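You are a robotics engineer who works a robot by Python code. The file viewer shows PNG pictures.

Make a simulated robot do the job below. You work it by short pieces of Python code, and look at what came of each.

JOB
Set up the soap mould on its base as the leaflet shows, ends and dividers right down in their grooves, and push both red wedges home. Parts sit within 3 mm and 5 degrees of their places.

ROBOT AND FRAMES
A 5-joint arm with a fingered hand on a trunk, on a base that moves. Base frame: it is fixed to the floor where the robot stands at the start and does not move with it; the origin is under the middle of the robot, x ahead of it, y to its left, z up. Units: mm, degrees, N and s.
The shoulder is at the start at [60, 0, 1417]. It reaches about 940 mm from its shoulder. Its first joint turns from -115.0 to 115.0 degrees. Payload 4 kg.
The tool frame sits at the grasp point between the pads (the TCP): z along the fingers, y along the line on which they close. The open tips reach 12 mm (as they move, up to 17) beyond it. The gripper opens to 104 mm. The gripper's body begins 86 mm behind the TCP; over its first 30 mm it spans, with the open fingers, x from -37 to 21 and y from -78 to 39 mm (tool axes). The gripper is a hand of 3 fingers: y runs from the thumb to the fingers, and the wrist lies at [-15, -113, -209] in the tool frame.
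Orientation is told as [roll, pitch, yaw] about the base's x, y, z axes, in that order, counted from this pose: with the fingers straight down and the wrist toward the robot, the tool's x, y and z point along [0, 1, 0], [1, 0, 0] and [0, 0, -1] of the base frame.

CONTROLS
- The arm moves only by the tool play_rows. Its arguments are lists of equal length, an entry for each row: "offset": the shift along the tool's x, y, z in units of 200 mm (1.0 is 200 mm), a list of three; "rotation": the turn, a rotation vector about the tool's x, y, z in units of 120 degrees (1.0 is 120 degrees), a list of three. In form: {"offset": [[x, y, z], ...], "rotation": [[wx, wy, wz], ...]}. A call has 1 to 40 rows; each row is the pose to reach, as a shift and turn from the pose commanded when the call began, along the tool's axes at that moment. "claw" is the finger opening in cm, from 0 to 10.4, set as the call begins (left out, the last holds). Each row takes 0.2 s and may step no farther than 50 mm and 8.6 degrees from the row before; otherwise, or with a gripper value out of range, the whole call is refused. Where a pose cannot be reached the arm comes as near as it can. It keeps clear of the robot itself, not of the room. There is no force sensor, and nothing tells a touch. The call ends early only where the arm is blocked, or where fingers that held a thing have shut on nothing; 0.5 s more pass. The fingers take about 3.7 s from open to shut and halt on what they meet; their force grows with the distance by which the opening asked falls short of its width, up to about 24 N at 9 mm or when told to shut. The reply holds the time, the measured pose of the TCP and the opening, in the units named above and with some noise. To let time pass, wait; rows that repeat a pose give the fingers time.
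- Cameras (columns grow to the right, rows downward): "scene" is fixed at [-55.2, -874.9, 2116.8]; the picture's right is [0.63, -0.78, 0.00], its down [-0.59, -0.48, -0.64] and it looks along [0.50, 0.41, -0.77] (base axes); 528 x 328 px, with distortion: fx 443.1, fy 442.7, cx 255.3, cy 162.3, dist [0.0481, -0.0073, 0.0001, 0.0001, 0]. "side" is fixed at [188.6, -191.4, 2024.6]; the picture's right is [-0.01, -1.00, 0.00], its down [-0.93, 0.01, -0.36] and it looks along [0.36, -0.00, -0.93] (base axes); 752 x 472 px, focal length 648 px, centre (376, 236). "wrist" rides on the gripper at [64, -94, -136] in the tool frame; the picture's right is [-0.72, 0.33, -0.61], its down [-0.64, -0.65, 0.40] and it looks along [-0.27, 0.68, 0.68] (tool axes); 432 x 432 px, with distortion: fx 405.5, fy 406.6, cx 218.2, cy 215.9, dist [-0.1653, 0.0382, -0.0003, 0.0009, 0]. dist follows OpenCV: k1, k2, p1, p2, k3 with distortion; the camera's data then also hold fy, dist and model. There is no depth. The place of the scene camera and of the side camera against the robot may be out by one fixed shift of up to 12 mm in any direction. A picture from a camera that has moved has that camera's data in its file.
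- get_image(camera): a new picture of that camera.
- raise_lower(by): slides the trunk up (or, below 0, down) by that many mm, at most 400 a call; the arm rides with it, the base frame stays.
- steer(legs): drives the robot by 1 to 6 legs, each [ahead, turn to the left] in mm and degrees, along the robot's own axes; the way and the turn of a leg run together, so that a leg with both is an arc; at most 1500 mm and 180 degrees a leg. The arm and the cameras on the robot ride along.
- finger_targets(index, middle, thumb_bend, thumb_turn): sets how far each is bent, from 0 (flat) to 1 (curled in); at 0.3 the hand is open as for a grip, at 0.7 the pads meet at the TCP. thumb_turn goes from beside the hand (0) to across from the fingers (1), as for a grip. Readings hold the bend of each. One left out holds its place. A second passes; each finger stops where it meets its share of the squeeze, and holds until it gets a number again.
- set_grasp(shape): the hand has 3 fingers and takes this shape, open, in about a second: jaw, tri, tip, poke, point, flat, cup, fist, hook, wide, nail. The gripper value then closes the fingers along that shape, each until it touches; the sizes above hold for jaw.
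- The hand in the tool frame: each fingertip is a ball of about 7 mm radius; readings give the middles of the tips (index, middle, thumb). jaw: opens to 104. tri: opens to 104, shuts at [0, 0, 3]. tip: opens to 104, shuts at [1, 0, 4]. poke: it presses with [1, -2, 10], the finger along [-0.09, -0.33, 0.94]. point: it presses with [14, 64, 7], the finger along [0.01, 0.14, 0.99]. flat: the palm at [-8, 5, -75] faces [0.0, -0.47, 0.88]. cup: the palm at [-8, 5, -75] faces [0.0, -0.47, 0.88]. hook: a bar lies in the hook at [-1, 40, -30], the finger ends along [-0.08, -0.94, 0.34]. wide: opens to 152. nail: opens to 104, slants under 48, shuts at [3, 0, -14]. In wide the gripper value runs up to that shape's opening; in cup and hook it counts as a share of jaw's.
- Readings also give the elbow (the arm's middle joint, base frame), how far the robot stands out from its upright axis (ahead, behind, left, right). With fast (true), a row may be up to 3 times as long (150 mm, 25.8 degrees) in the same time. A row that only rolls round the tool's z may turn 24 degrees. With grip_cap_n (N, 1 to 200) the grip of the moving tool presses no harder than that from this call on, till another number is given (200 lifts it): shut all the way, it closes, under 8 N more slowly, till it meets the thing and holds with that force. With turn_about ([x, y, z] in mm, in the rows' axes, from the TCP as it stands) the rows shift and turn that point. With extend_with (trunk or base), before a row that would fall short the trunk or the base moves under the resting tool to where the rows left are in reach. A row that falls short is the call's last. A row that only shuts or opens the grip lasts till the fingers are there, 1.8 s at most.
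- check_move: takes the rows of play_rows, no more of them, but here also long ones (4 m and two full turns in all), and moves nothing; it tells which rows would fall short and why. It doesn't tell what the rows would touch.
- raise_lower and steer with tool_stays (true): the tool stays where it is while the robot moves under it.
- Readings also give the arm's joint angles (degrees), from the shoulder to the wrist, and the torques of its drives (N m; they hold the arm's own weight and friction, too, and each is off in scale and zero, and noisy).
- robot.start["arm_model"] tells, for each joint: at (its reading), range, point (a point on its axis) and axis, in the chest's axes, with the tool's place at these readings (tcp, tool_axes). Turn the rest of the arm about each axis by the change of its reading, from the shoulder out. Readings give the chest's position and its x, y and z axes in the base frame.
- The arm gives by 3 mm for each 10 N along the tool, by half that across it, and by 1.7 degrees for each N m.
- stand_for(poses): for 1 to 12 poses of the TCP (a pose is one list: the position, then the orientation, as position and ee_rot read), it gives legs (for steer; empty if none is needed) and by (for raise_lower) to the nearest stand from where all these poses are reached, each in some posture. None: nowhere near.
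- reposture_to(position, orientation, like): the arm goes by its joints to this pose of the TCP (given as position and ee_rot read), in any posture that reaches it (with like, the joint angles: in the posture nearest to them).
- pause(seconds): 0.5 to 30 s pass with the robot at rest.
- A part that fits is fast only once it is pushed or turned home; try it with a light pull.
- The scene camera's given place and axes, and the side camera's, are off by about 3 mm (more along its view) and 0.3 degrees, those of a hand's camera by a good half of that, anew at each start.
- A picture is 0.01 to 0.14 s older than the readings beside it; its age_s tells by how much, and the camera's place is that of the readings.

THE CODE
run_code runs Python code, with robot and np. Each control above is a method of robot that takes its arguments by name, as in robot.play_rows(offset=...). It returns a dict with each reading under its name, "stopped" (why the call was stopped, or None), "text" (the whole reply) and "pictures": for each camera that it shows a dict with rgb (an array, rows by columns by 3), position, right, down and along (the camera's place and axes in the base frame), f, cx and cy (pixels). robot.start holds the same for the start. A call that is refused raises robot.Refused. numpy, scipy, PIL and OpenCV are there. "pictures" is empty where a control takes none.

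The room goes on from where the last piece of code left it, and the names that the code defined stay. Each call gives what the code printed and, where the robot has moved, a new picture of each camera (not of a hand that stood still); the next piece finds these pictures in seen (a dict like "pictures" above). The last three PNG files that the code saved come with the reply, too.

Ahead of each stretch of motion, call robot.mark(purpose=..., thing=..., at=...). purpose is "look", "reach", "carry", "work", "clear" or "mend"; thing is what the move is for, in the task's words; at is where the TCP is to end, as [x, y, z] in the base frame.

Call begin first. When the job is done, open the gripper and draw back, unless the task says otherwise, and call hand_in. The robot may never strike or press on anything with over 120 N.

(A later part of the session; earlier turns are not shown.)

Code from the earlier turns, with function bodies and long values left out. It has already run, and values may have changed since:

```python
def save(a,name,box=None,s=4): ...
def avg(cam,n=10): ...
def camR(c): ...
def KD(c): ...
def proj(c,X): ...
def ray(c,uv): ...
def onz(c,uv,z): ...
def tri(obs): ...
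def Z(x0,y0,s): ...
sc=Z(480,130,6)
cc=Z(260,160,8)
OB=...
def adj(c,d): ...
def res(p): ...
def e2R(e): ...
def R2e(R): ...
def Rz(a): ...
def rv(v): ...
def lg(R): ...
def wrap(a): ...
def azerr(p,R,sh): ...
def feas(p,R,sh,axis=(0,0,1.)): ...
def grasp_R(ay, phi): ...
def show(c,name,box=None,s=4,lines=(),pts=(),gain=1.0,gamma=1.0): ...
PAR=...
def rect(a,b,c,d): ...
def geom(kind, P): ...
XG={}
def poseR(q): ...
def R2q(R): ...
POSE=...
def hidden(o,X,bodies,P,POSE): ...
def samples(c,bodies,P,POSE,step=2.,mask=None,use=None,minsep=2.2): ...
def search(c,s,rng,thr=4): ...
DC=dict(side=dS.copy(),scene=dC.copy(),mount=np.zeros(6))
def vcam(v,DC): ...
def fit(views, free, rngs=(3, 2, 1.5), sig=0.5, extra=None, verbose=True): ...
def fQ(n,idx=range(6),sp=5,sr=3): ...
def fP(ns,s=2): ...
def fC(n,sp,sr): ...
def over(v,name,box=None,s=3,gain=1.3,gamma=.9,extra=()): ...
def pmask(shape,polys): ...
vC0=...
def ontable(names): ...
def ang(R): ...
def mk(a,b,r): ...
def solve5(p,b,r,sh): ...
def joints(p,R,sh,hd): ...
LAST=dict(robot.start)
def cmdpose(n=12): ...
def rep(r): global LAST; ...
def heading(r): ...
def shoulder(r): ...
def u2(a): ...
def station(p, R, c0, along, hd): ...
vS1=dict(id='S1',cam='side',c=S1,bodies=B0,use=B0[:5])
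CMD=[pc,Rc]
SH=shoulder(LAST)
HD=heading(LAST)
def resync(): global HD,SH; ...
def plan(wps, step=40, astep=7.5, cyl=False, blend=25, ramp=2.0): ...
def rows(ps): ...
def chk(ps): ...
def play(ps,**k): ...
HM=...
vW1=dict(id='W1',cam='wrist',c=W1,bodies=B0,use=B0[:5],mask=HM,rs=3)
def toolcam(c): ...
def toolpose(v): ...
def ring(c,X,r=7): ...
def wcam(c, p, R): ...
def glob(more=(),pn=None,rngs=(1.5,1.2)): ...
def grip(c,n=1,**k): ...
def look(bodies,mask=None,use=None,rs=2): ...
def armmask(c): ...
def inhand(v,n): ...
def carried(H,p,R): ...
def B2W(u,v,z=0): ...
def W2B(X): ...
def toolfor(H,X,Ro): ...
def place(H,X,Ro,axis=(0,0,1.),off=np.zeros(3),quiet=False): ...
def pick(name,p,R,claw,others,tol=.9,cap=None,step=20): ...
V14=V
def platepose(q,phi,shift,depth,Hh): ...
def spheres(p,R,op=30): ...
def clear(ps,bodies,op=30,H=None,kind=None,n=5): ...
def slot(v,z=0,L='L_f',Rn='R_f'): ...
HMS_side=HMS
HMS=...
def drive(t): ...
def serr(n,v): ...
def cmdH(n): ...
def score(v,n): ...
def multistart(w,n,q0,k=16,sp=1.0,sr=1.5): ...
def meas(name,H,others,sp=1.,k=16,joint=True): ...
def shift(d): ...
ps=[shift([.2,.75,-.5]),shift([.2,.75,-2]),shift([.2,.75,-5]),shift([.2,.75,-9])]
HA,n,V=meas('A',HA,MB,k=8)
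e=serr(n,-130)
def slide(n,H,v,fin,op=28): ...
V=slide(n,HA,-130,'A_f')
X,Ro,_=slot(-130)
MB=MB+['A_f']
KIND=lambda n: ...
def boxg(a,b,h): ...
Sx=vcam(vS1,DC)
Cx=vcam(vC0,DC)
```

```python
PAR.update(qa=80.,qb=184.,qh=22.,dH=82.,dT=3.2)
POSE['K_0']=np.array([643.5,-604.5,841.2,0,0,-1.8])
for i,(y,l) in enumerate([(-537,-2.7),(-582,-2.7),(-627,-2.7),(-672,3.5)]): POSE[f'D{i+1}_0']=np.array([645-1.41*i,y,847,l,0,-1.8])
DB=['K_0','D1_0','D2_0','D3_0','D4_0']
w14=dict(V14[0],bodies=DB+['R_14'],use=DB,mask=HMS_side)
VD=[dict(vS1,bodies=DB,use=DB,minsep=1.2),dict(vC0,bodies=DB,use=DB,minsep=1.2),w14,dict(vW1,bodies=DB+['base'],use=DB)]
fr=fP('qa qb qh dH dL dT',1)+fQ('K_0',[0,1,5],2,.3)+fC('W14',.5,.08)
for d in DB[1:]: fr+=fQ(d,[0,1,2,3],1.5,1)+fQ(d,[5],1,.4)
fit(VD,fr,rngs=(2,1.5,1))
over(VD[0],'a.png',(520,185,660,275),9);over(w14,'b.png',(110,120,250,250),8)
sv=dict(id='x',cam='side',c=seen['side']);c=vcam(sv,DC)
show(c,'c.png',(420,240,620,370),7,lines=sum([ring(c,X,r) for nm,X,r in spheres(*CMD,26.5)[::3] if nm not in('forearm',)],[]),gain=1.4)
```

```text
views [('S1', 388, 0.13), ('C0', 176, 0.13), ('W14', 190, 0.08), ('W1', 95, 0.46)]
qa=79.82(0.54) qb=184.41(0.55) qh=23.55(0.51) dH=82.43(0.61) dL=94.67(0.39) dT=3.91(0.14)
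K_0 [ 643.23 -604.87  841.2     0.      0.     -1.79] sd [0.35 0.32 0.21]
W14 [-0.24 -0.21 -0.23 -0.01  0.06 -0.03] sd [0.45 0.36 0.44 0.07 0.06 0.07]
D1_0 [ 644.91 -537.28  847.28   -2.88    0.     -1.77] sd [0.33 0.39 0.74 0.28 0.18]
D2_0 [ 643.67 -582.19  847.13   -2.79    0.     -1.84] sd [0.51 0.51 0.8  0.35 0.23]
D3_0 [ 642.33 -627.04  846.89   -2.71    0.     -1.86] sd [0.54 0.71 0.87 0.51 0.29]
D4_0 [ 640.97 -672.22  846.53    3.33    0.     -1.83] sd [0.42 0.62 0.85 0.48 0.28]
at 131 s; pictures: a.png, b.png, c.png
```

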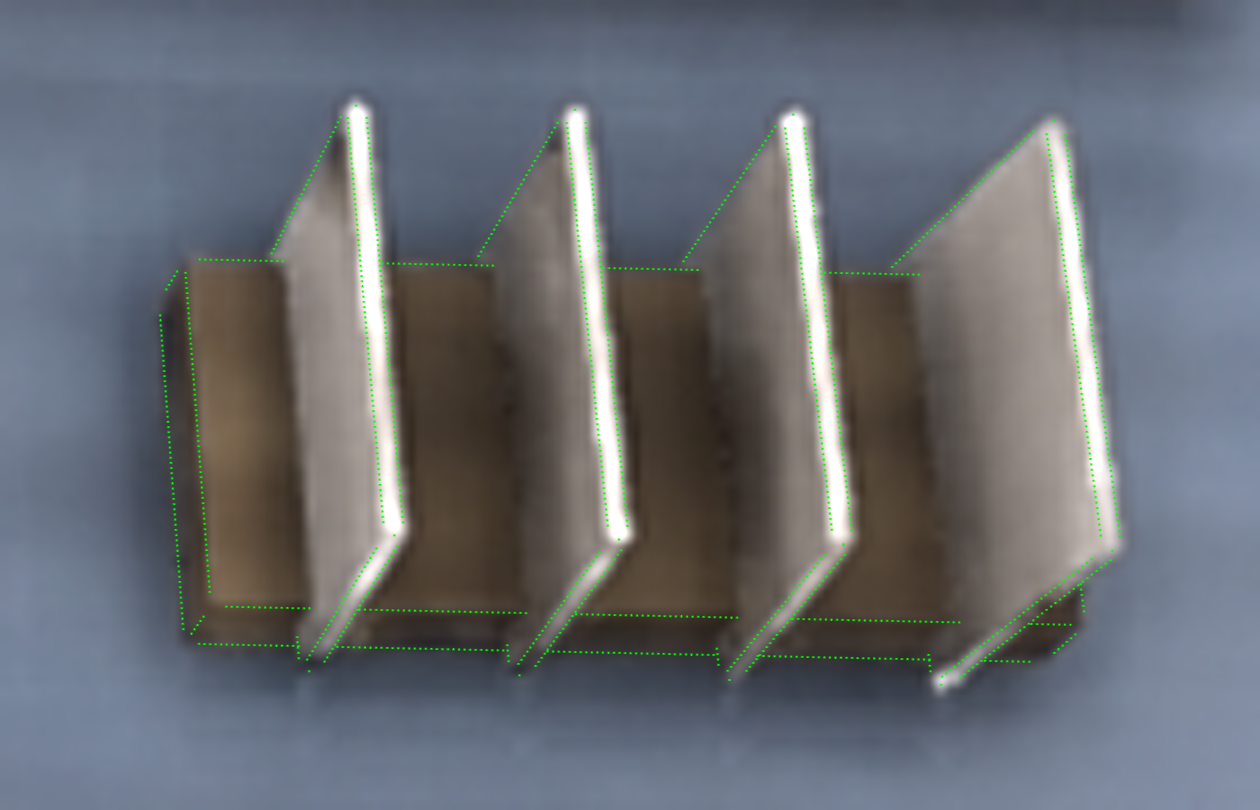

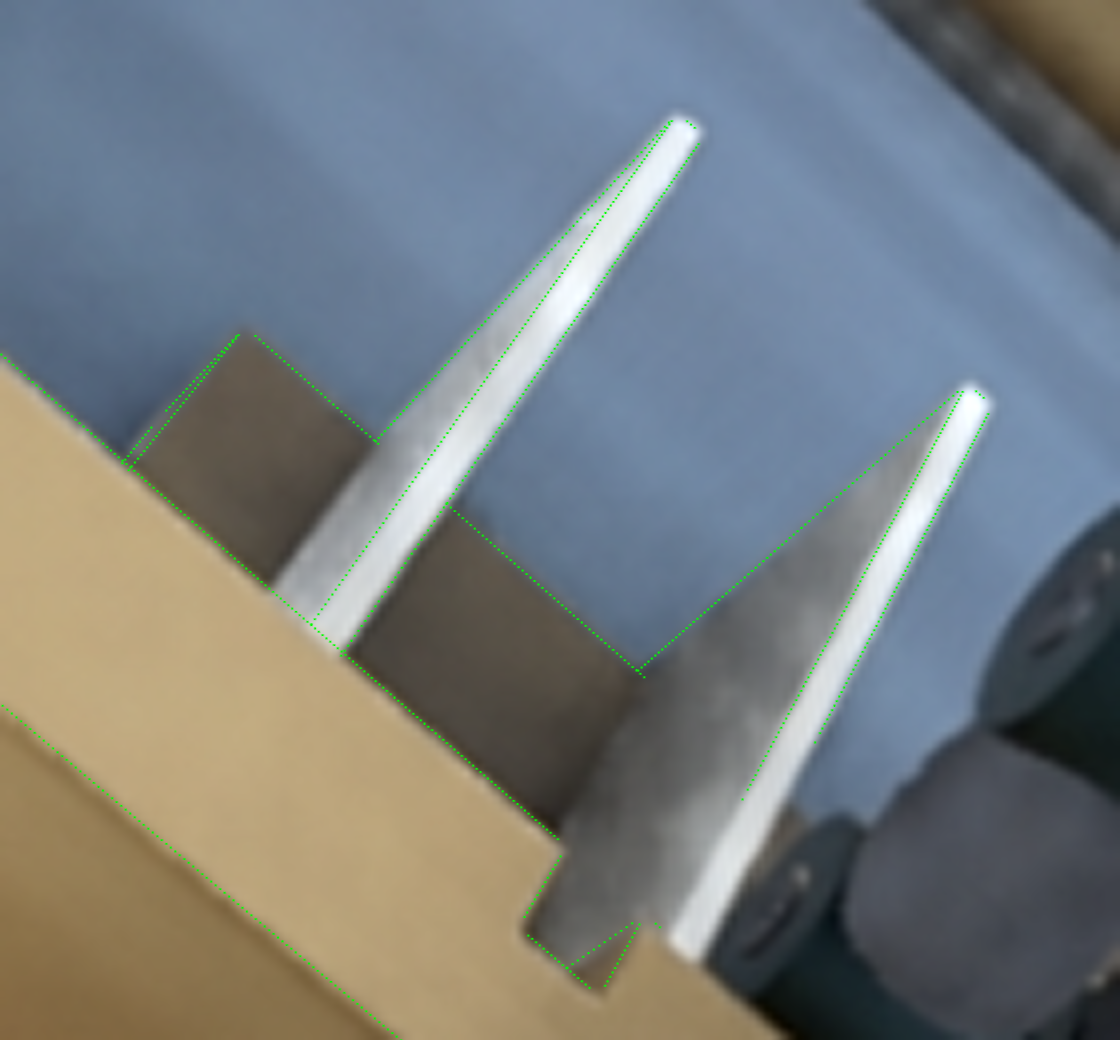

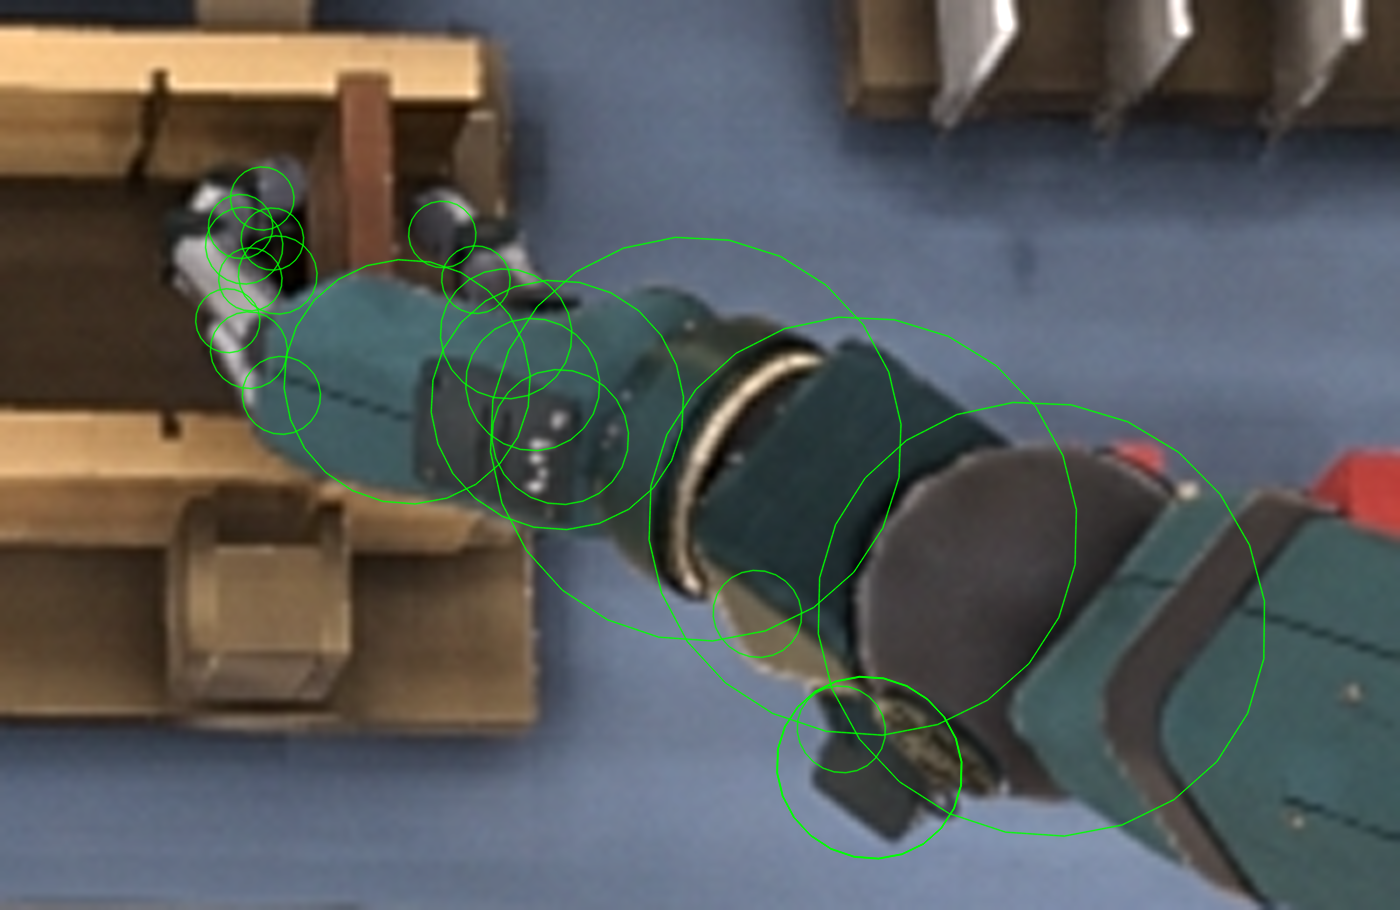

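```python
PAR['dT']=3.6
def divpose(name,phi,sh_=0,depth=13,frac=0.):
    q=POSE[name].copy();m=q[:3]+poseR(q)@[0,0,9];q[3]*=frac;q[:3]=m-poseR(q)@[0,0,9]
    return platepose(q,phi,sh_,depth,PAR['dH'])
for phi,s in [(-42,-5),(-44,0),(-44,-5),(-46,0),(-46,-5),(-48,0)]:
    p,R=divpose('D1_0',phi,s);t,d=station(p,R,LAST['chest position'],HD,HD);print(phi,s,t,joints(p,R,SH+np.r_[t*u2(HD),0],HD))
    clear([(p,R)],DB,22,n=4)
```

```text
-42 -5 -258.4265032244678 [ 44.89  92.52  12.3   21.58 -56.24 704.63]
[('D1_0', (5.4, 'middle', 0)), ('D2_0', (6.9, 'thumb', 0)), ('wedges', (21.8, 'camera', 0)), ('K_0', (37.0, 'index', 0))]
-44 0 -239.70659827326085 [ 45.96  85.33  27.46  12.28 -58.07 691.9 ]
[('D1_0', (5.4, 'middle', 0)), ('D2_0', (6.7, 'thumb', 0)), ('wedges', (17.4, 'camera', 0)), ('K_0', (36.9, 'index', 0))]
-44 -5 -234.59209442327565 [ 45.96  81.87  34.41   8.78 -58.07 685.05]
[('D1_0', (5.4, 'middle', 0)), ('D2_0', (6.7, 'thumb', 0)), ('wedges', (16.6, 'camera', 0)), ('K_0', (36.9, 'index', 0))]
-46 0 -217.98923320079365 [ 46.95  78.4   42.3    2.99 -59.84 674.22]
[('D1_0', (5.4, 'middle', 0)), ('D2_0', (6.0, 'thenar', 0)), ('wedges', (12.0, 'camera', 0)), ('K_0', (36.9, 'index', 0))]
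-46 -5 -213.04026007763082 [ 46.95  76.45  46.31   0.93 -59.84 667.5 ]
[('D1_0', (5.4, 'middle', 0)), ('D2_0', (6.0, 'thenar', 0)), ('wedges', (11.4, 'camera', 0)), ('K_0', (36.9, 'index', 0))]
-48 0 -198.30956437982044 [ 47.89  74.57  51.13  -3.39 -61.55 658.33]
[('D2_0', (4.8, 'thenar', 0)), ('D1_0', (5.4, 'middle', 0)), ('wedges', (6.8, 'camera', 0)), ('K_0', (36.8, 'index', 0))]
at 131 s; pictures: none, as the robot has not moved
```

```python
def reach_div(name,phi=-45,lift=60):
    p,R=divpose(name,phi,-3,12.5);t,d=station(p,R,LAST['chest position'],HD,HD);print('drive',t)
    robot.mark(purpose='reach',thing='divider '+name[1],at=list(p))
    ps=plan([shift([-4,0,lift]),(p+[0,0,62]-np.r_[t*u2(HD),0],R)],step=35,blend=25)
    c=clear(ps,MB+DB,24)
    c2=clear([(ps[-1][0]+np.r_[s*u2(HD),0],ps[-1][1]) for s in np.linspace(0,t,40)],MB+DB,24)
    if c>3 and c2>15 and chk(ps):
        play(ps,claw=2.4);drive(t)
        V=look(MB+DB,mask=HM|HMS)
        fit(V[:1],fC(V[0]['id'],1,.1),verbose=False)
        return V
V=reach_div('D1_0')
fr=fP('qa qb qh dH dL dT',.5)+fQ('K_0',[0,1,5],1,.3)+fC('W14',.5,.08)+fC(V[0]['id'],.7,.1)
for d in DB[1:]: fr+=fQ(d,[0,1,2,3],1,1)+fQ(d,[5],1,.4)
fit(VD+[V[0]],fr,rngs=(1.5,1))
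fit(V[1:],fQ('A_f',sp=1,sr=1)+fQ('L_f',[0,1,5],.3,.1)+fQ('R_f',[0,1,5],.3,.1));serr('A_f',-130)
over(V[0],'a.png');over(V[1],'b.png',(280,180,680,360),4)
```

```text
drive -225.5600539933734
[('A_f', (2.6, 'thumb', 0)), ('L_f', (14.1, 'middle', 0)), ('R_f', (15.8, 'index', 0)), ('base', (34.4, 'middle', 0)), ('table', (71.1, 'index', 0))]
[('D1_0', (36.9, 'index', 39)), ('D2_0', (43.6, 'thumb', 39)), ('L_f', (47.8, 'index', 0)), ('base', (52.9, 'index', 6)), ('A_f', (58.3, 'index', 13))]
Traceback (most recent call last):
  File "code64", line 14, in <module>
    fr=fP('qa qb qh dH dL dT',.5)+fQ('K_0',[0,1,5],1,.3)+fC('W14',.5,.08)+fC(V[0]['id'],.7,.1)
                                                                             ~^^^
TypeError: 'NoneType' object is not subscriptable
at 131 s; pictures: none, as the robot has not moved
```

```python
def reach_div(name,phi=-45,lift=60):
    p,R=divpose(name,phi,-3,12.5);t,d=station(p,R,LAST['chest position'],HD,HD);print('drive',t,joints(p,R,SH+np.r_[t*u2(HD),0],HD))
    robot.mark(purpose='reach',thing='divider '+name[1],at=list(p))
    ps=plan([shift([-4,0,lift]),(p+[0,0,62]-np.r_[t*u2(HD),0],R)],step=35,blend=25)
    c=clear(ps,MB+DB,24)
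    c2=clear([(ps[-1][0]+np.r_[s*u2(HD),0],ps[-1][1]) for s in np.linspace(0,t,40)],MB+DB,24)
    if c>2 and c2>15 and chk(ps):
        play(ps);drive(t)
        V=look(MB+DB,mask=HM|HMS)
        fit(V[:1],fC(V[0]['id'],1,.1),verbose=False)
        return V
V=reach_div('D1_0')
fr=fP('qa qb qh dH dL dT',.5)+fQ('K_0',[0,1,5],1,.3)+fC('W14',.5,.08)+fC(V[0]['id'],.7,.1)
for d in DB[1:]: fr+=fQ(d,[0,1,2,3],1,1)+fQ(d,[5],1,.4)
fit(VD+[V[0]],fr,rngs=(1.5,1))
fit(V[1:],fQ('A_f',sp=1,sr=1)+fQ('L_f',[0,1,5],.3,.1)+fQ('R_f',[0,1,5],.3,.1));serr('A_f',-130)
over(V[0],'a.png');over(V[1],'b.png',(280,180,680,360),4)
```

```text
drive -225.5600539933734 [ 46.46  79.6   39.34   5.44 -58.96 678.67]
[('A_f', (2.6, 'thumb', 0)), ('L_f', (14.1, 'middle', 0)), ('R_f', (15.8, 'index', 0)), ('base', (34.4, 'middle', 0)), ('table', (71.1, 'index', 0))]
[('D1_0', (36.9, 'index', 39)), ('D2_0', (43.6, 'thumb', 39)), ('L_f', (47.8, 'index', 0)), ('base', (52.9, 'index', 6)), ('A_f', (58.3, 'index', 13))]
7 rows; joints min [ 44.51  55.18  44.3  -17.12 -58.96 573.8 ] max [ 46.42  71.84  81.73   8.25 -58.89 670.98]
every row is in reach
t 132.6 stop None pos [635.4, -310.3, 978.8] rot [-44.9, 0.1, 88.2] grip 26.1 base [25.1, -954.4, 91.5] chest [25.3, -952.4, 1189.2] hd 91.52
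  j [46.3, 71.7, 0.0, 44.6, 0.0, 8.2, -59.0] tq [-0.29, -25.24, -0.27, -8.14, -0.1, -0.78, 0.05] tips [[5.7, 19.9, 4.3], [-11.1, 19.5, 4.4], [0.5, -21.6, 3.3]]
  err [-0.57  0.45 -0.4 ] [-0.1   0.1  -0.07]
t 134.8 stop None pos [641.3, -539.0, 978.9] rot [-45.0, 0.0, 88.3] grip 26.1 base [34.7, -1189.5, 91.6] chest [31.3, -1183.8, 1189.9] hd 91.52
  j [46.4, 71.7, 0.0, 44.6, 0.0, 8.1, -59.0] tq [-0.27, -24.84, -0.33, -7.86, -0.15, -0.78, 0.06] tips [[5.7, 19.9, 4.3], [-11.1, 19.5, 4.4], [0.5, -21.6, 3.3]]
cmd [ 641.09 -540.3   979.22] [ 45.16  34.41 -58.97] azerr 0.04
rep-cmd [-0.41  1.24 -0.97] [ 0.14  0.12 -0.  ]
views [('S1', 388, 0.13), ('C0', 175, 0.13), ('W14', 191, 0.08), ('W1', 95, 0.43), ('W40', 850, 0.21)]
qa=79.77(0.34) qb=184.53(0.39) qh=23.84(0.29) dH=82.51(0.37) dL=94.61(0.25) dT=3.90(0.08)
K_0 [ 643.12 -604.91  841.2     0.      0.     -1.78] sd [0.27 0.24 0.17]
W14 [-0.22 -0.23 -0.2  -0.01  0.05 -0.03] sd [0.44 0.35 0.43 0.07 0.06 0.07]
W40 [-0.06 -0.02 -0.24 -0.04 -0.03 -0.03] sd [0.33 0.31 0.35 0.06 0.07 0.06]
D1_0 [ 645.03 -537.34  847.25   -2.89    0.     -1.75] sd [0.21 0.26 0.39 0.2  0.12]
D2_0 [ 643.8  -582.4   847.07   -2.88    0.     -1.8 ] sd [0.29 0.31 0.43 0.22 0.11]
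D3_0 [ 642.32 -627.08  846.84   -2.74    0.     -1.88] sd [0.48 0.62 0.68 0.45 0.29]
D4_0 [ 641.01 -672.32  846.4     3.26    0.     -1.85] sd [0.38 0.55 0.67 0.44 0.27]
views [('S40', 949, 0.16), ('C40', 360, 0.09)]

A_f [ 539.02 -364.09  858.68    0.37   -0.02   -1.05] sd [1.   0.39 0.74 0.38 0.94 0.5 ]
L_f [ 594.1  -235.67  859.05    0.04    0.04  178.2 ] sd [0.11 0.15 0.06]
R_f [ 492.58 -233.61  858.73   -0.16   -0.03   -1.99] sd [0.12 0.19 0.06]
SLOT near corner [0.01 0.22 0.18] far corner [0.01 0.5  0.21] lean,tilt,yaw [ 0.37 -0.02  0.17] play u 1.54
at 135 s; pictures: scene, wrist, side, a.png, b.png
```

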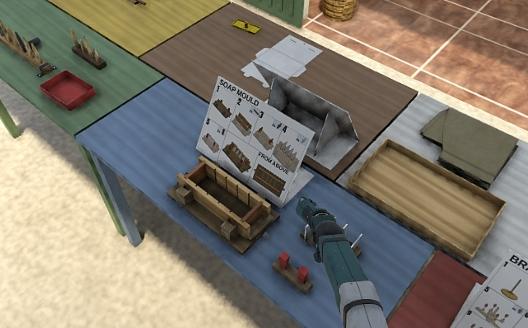

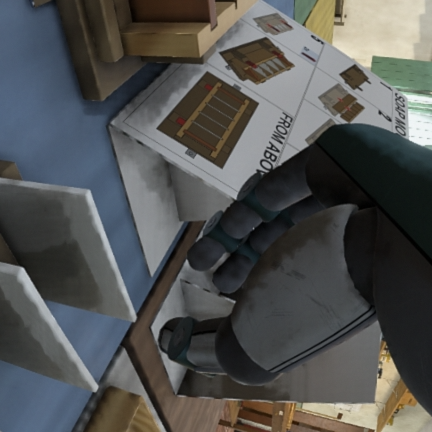

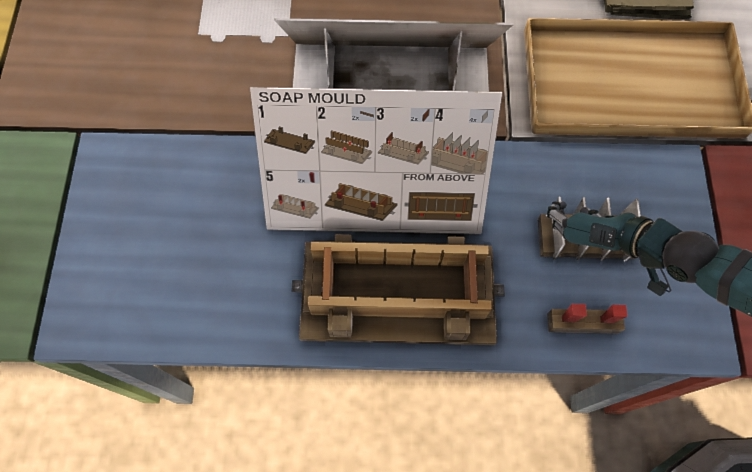

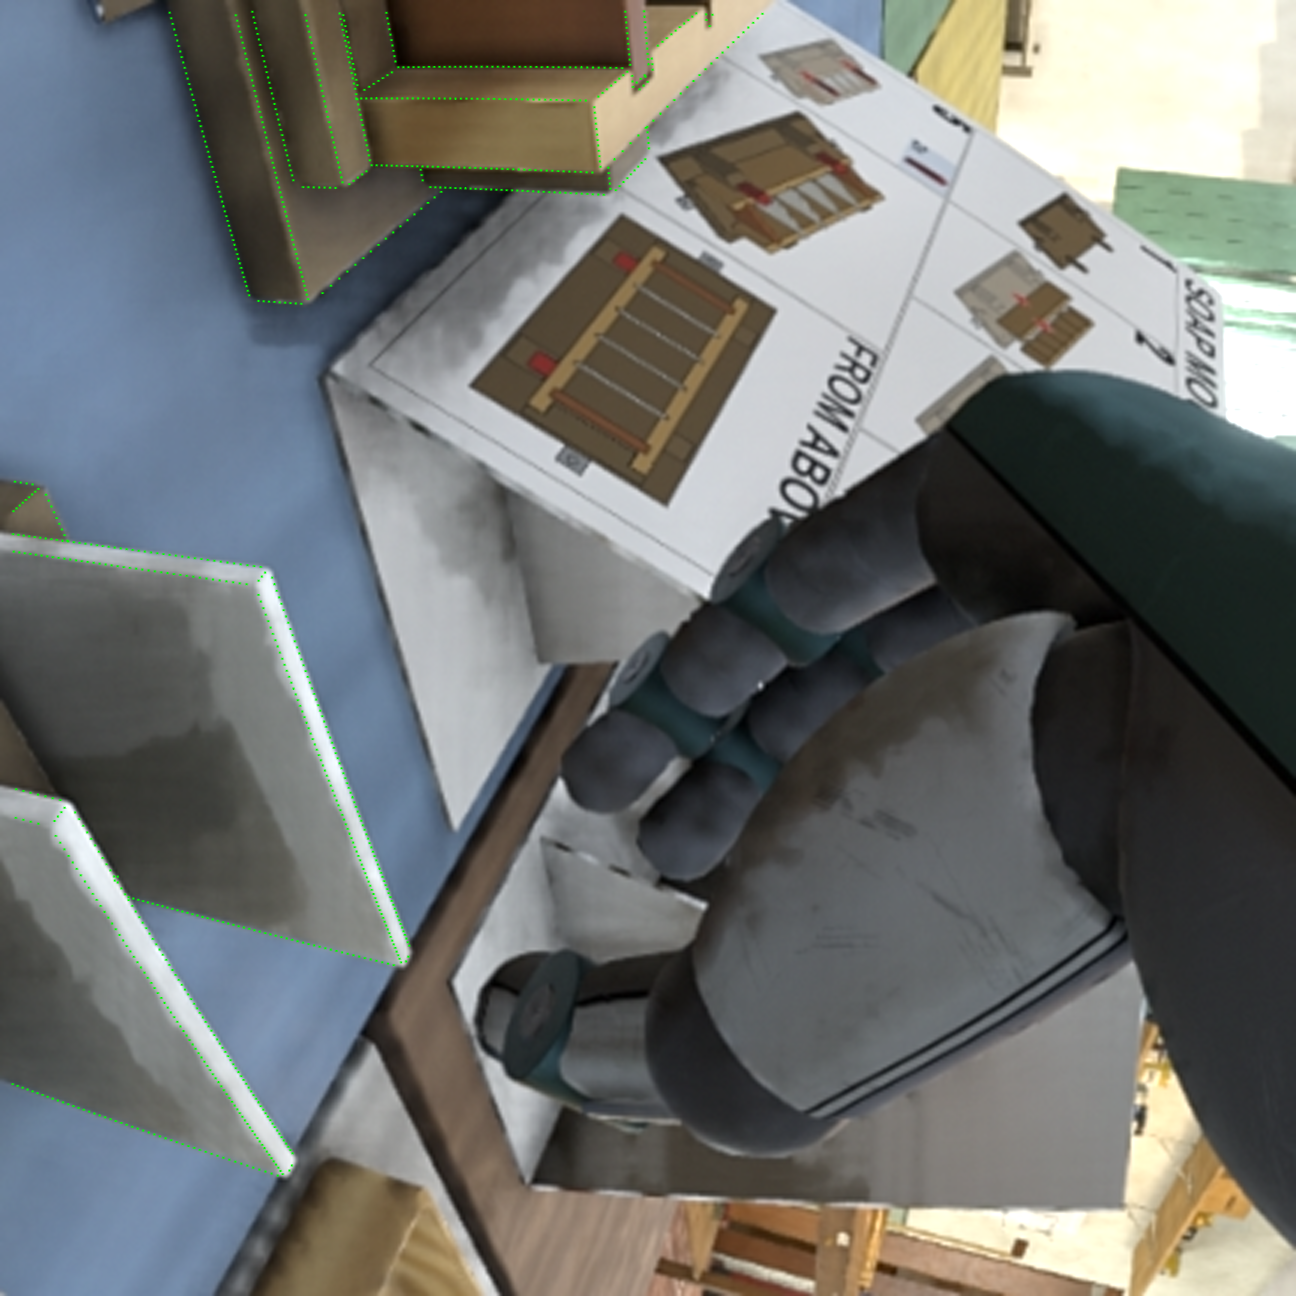

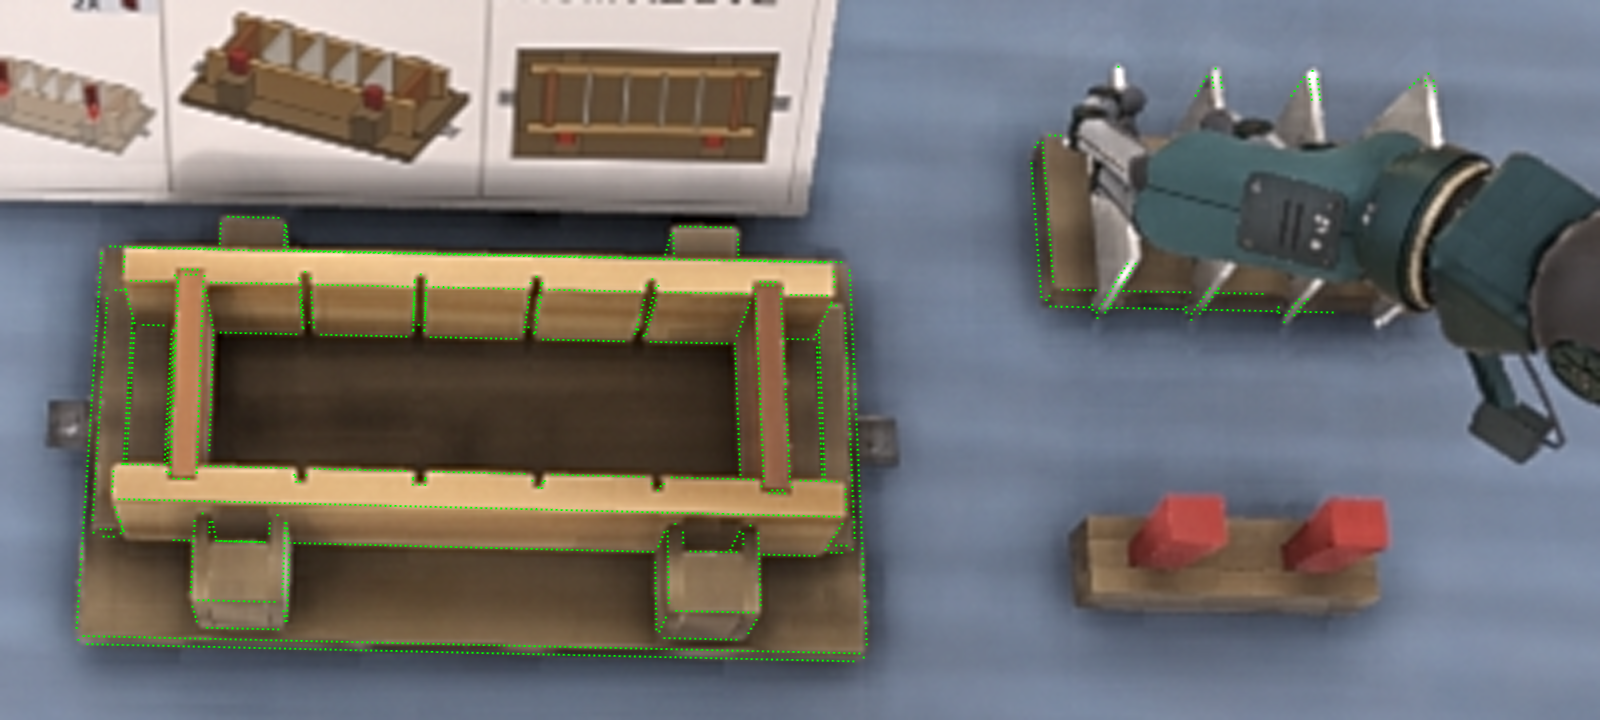

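```python
def pick_div(name,V,cap=None):
    pt,Rt_=toolpose(V[0]);off=(pt-CMD[0])*[.7,.7,0];print('off',off)
    p,_=divpose(name,-45,-3,12.5,frac=.6);_,R=divpose(name,-45,-3,12.5);p=p-off
    R,dl=feas(p,R,SH,axis=R[:,1]);print('tilt change',dl,joints(p,R,SH,HD))
    ps=plan([(p+[0,0,30],R),(p,R)],step=16,ramp=3,blend=10)
    if clear(ps,DB,25)>2.5 and chk(ps):
        play(ps)
        V=look(MB+DB,mask=HM|HMS);fit(V[:1],fC(V[0]['id'],1,.1))
        H=inhand(V[0],name);e=(np.array([0,-.6,3])-H[0])@H[1];print('pinch in part frame',e)
        if abs(e[1])<3: grip(0,2,**({} if cap is None else dict(grip_cap_n=cap)))
        return H,V
HD1,V=pick_div('D1_0',V,cap=200)
DB.remove('D1_0')
H,n,V=meas('D1',HD1,MB+DB);over(V[0],'a.png',s=2)
```

```text
off [-0.17  0.37 -0.  ]
tilt change 0.5845736338985864 [ 46.15  81.19  35.78   7.81 -58.44 683.4 ]
[('D2_0', (7.3, 'thumb', 6)), ('D1_0', (8.0, 'middle', 5)), ('wedges', (15.9, 'camera', 6)), ('K_0', (37.1, 'index', 6)), ('D3_0', (44.2, 'thenar', 6))]
7 rows; joints min [ 46.15  72.18  35.78   7.81 -58.91 671.24] max [ 46.32  81.19  44.14   8.44 -58.44 683.4 ]
every row is in reach
t 136.7 stop None pos [642.6, -535.4, 916.6] rot [-44.5, -0.1, 88.4] grip 26.1 base [34.7, -1189.4, 91.6] chest [31.2, -1184.2, 1189.9] hd 91.52
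  j [46.2, 81.6, 0.0, 35.1, 0.0, 8.1, -58.5] tq [-0.03, -25.7, 0.03, -7.58, -0.06, -0.85, 0.06] tips [[5.7, 19.9, 4.3], [-11.1, 19.5, 4.4], [0.5, -21.6, 3.3]]
  err [ 0.31 -0.58 -0.61] [ 0.1  -0.09  0.15]
rep-cmd [ 0.11  1.58 -0.84] [0.08 0.05 0.13]
views [('W41', 968, 0.39)]

W41 [-0.01  0.17 -0.48  0.07 -0.1  -0.04] sd [0.18 0.09 0.22 0.03 0.07 0.03]
pinch in part frame [-0.68 -0.43 67.32]
t 138.5 stop None pos [642.5, -535.1, 916.4] rot [-44.5, -0.1, 88.4] grip 0.0 base [34.7, -1189.4, 91.6] chest [31.3, -1184.1, 1189.9] hd 91.52
  j [46.1, 81.6, 0.0, 35.1, 0.0, 8.0, -58.5] tq [-0.28, -25.94, -0.12, -7.74, -0.05, -0.8, 0.03] tips [[5.8, 3.6, 3.6], [-11.7, 5.0, 3.2], [0.1, -9.9, 2.4]]
  err [ 0.21 -0.28 -0.81] [ 0.1  -0.09  0.15]
rep-cmd [ 0.11  1.88 -1.04] [0.12 0.05 0.13]
best score 0.52
views [('W42', 1052, 0.32), ('S42', 921, 0.16), ('C42', 362, 0.09)]

W42 [-0.06  0.21 -0.38  0.06 -0.04 -0.04] sd [0.21 0.09 0.22 0.03 0.07 0.04]
D1_42 [ 650.52 -531.45  843.68   -3.12    1.38   -0.22] sd [2.76 2.24 1.02 0.51 0.56 1.  ]
joint - wrist [ 0.45  0.57 -0.3  -0.09  0.06  0.24]
in-hand change [-1.5   5.84  6.3 ] [-0.88  1.32 -1.27] | tool-cmd [-0.03  1.31 -0.69] [ 0.12 -0.01  0.02]
at 138 s; pictures: scene, wrist, side, a.png
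```

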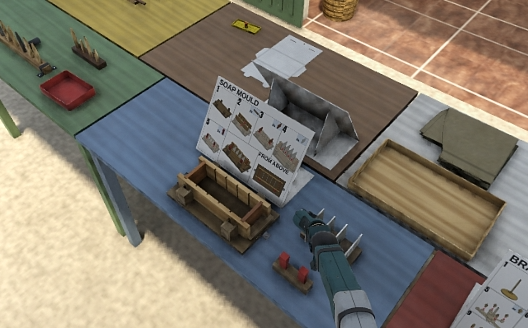

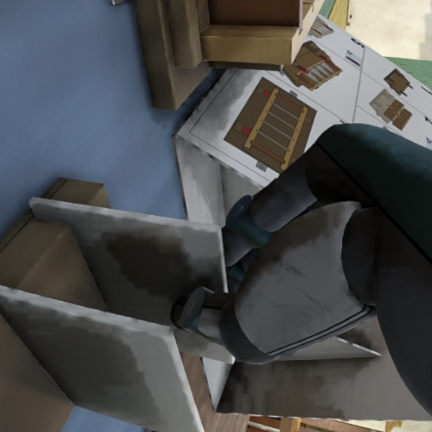

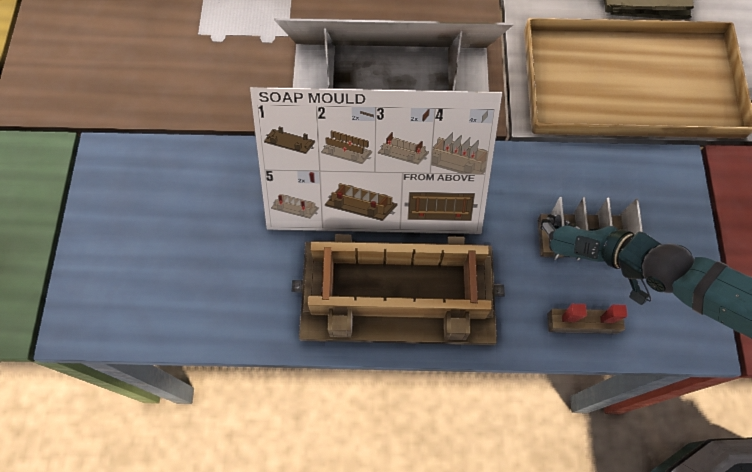

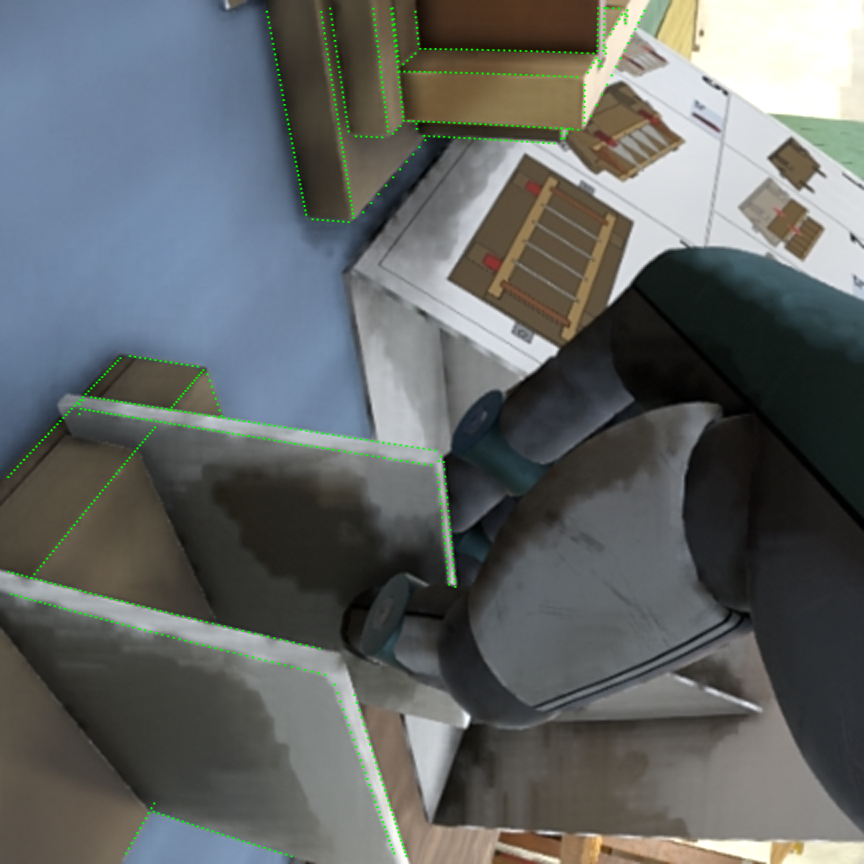

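```python
HMS_end=HMS
HMS=pmask((432,432),[[(167,316),(175,294),(200,283),(231,290),(238,272),(233,250),(225,215),(235,192),(252,188),(285,152),(312,138),(335,120),(380,122),(432,145),(432,432),(405,400),(375,325),(275,366),(250,368),(232,356),(218,346),(180,334)]])
def lift_div(name,v,fb):
    q=POSE[name].copy();q[3]=0;H=(CMD[1].T@(q[:3]-CMD[0]),CMD[1].T@poseR(q))
    X,Ro,gap=slot(v);pP,RP=toolfor(H,X,Ro);robot.mark(purpose='carry',thing='divider '+name[1],at=list(pP))
    t,d=station(pP,RP,LAST['chest position'],HD,HD);t+=fb
    pre=pP+[0,0,100]-np.r_[t*u2(HD),0]
    ps=plan([shift([0,0,108]),(pre,RP)],step=26,astep=4,blend=22,ramp=4)
    c=clear(ps[2:],MB+DB,2,H,'div')
    if c>5 and chk(ps):
        play(ps)
        H,n,V=meas(name[:2],H,MB+DB,k=24)
        pP,RP=toolfor(H,X,Ro);t,d=station(pP,RP,LAST['chest position'],HD,HD);print(np.array(ang(RP)),'drive',t)
        return H,n,V,t
H,n,V,t=lift_div('D1_0',78,-15)
over(V[0],'a.png')
```

```text
[('K_0', (10.0, 'part', 0)), ('D2_0', (27.1, 'thumb', 0)), ('wedges', (32.4, 'part', 10)), ('D3_0', (33.7, 'part', 10)), ('table', (34.5, 'part', 0))]
13 rows; joints min [ 44.81  47.27  36.38  -6.15 -58.44 567.03] max [ 46.15  80.5   83.67  12.24 -58.44 682.65]
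every row is in reach
t 141.5 stop None pos [556.4, -597.8, 1027.8] rot [-44.1, 0.0, 89.4] grip 0.0 base [34.7, -1189.4, 91.6] chest [31.3, -1184.1, 1189.9] hd 91.52
  j [44.9, 47.6, 0.0, 83.2, 0.0, -5.8, -58.1] tq [0.02, -21.86, -0.1, -6.7, -0.04, -0.78, 0.03] tips [[6.8, 3.5, 4.2], [-11.1, 5.3, 5.0], [0.1, -9.9, 2.4]]
  err [ 1.45  0.75 -0.64] [ 0.    0.32 -0.2 ]
rep-cmd [ 0.49  2.66 -1.38] [ 0.1   0.5  -0.23]
best score 0.66
views [('W43', 1291, 0.21), ('S43', 1014, 0.16), ('C43', 370, 0.1)]

W43 [-0.05  0.59 -0.28  0.09  0.03 -0.06] sd [0.31 0.17 0.31 0.03 0.06 0.03]
D1_43 [ 556.28 -607.91  958.36   -6.94    0.8    -1.61] sd [0.3  0.15 0.22 0.15 0.17 0.14]
joint - wrist [ 0.42  0.2  -0.29 -0.21  0.11 -0.08]
in-hand change [-0.03 -8.68 -1.84] [ 5.75  0.58 -4.23] | tool-cmd [ 0.23  1.6  -1.43] [ 0.14  0.28 -0.18]
[ 49.52  29.07 -53.49] drive 385.9706490601989
at 141 s; pictures: scene, wrist, side, a.png
```

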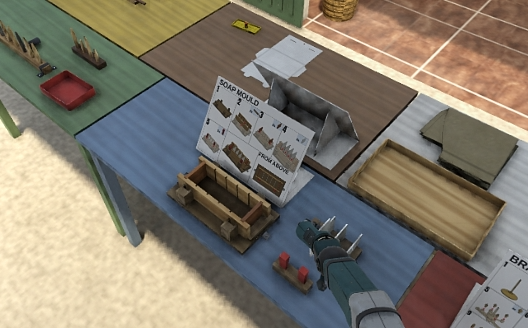

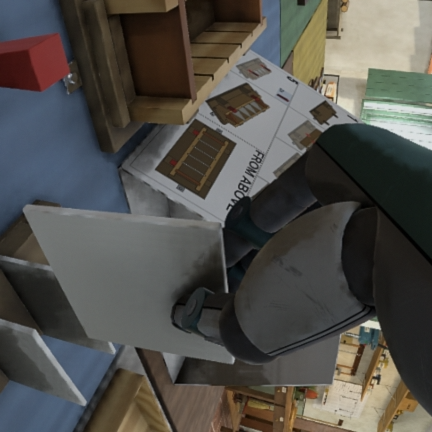

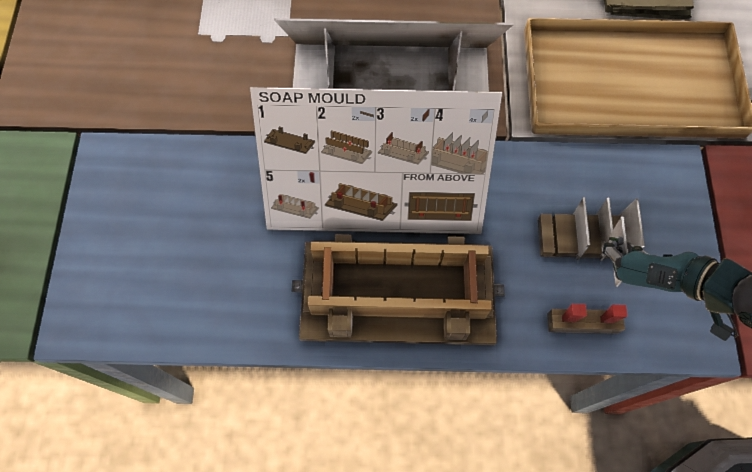

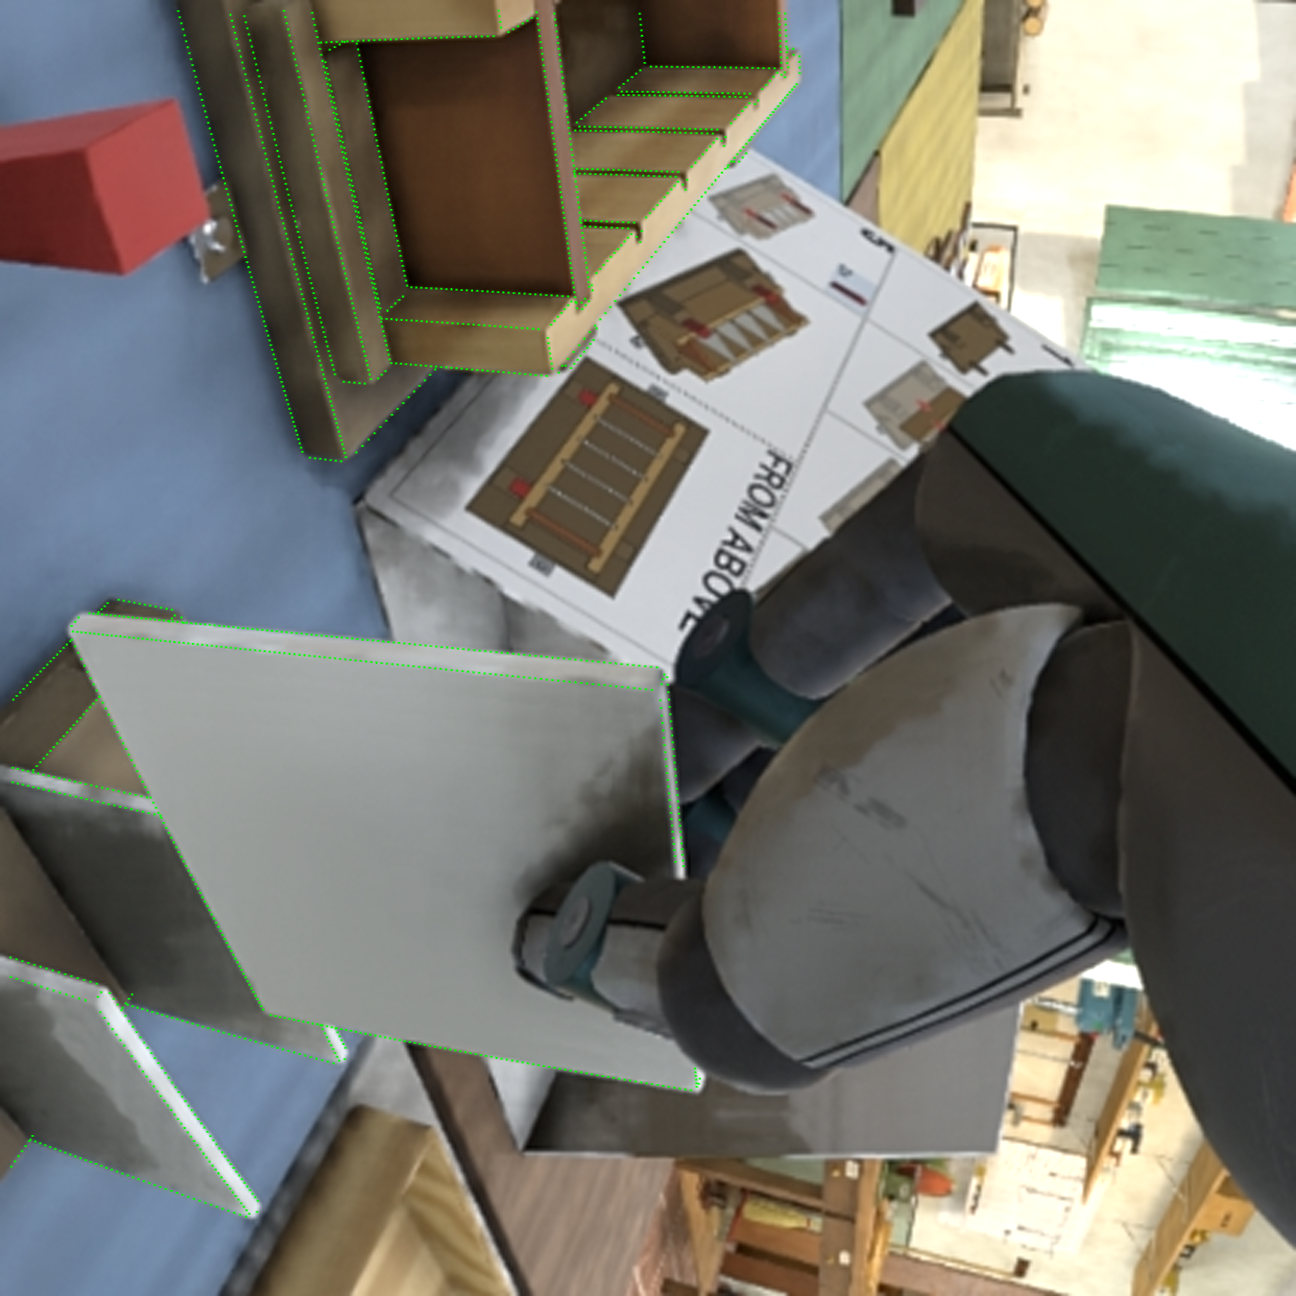

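```python
V43=V
X,Ro,gap=slot(78);clear([toolfor(H,X,Ro)],MB,20)
drive(t)
H,n,V=meas('D1',H,MB+DB,k=20)
pP,RP=toolfor(H,X,Ro);t,d=station(pP,RP,LAST['chest position'],HD,HD);print(np.array(ang(RP)),'drive',t)
over(V[0],'a.png',s=2)
```

```text
[('B_f', (11.9, 'index', 0)), ('R_f', (12.4, 'index', 0)), ('L_f', (27.6, 'middle', 0)), ('base', (34.5, 'index', 0)), ('table', (74.5, 'index', 0))]
t 144.0 stop None pos [541.1, -204.7, 1027.0] rot [-44.5, -0.3, 89.7] grip 0.0 base [19.0, -797.3, 92.0] chest [20.5, -793.9, 1190.6] hd 91.76
  j [44.8, 47.5, 0.0, 83.5, 0.0, -6.5, -58.2] tq [-1.32, -21.9, -0.06, -6.61, -0.11, -0.92, 0.07] tips [[6.8, 3.5, 4.2], [-11.1, 5.3, 5.0], [0.1, -9.9, 2.4]]
cmd [ 541.2  -205.01 1027.71] [ 46.93  34.63 -58.21] azerr 0.15
rep-cmd [-0.95  0.35  0.16] [0.03 0.15 0.01]
best score 0.65
views [('W44', 1081, 0.18), ('S44', 661, 0.16), ('C44', 254, 0.12)]

W44 [ 0.85  0.42 -0.5  -0.02 -0.05  0.  ] sd [0.24 0.28 0.26 0.05 0.06 0.05]
D1_44 [ 542.64 -215.03  958.51   -6.46    0.46   -1.57] sd [0.29 0.18 0.22 0.17 0.18 0.14]
joint - wrist [-0.22 -0.11  0.1   0.01  0.03  0.04]
in-hand change [ 0.25  0.2  -0.19] [-0.1  -0.14  0.43] | tool-cmd [ 0.34  0.62 -0.49] [0.   0.03 0.01]
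[ 49.68  29.42 -53.66] drive -8.443488081319183
at 144 s; pictures: scene, wrist, side, a.png
```

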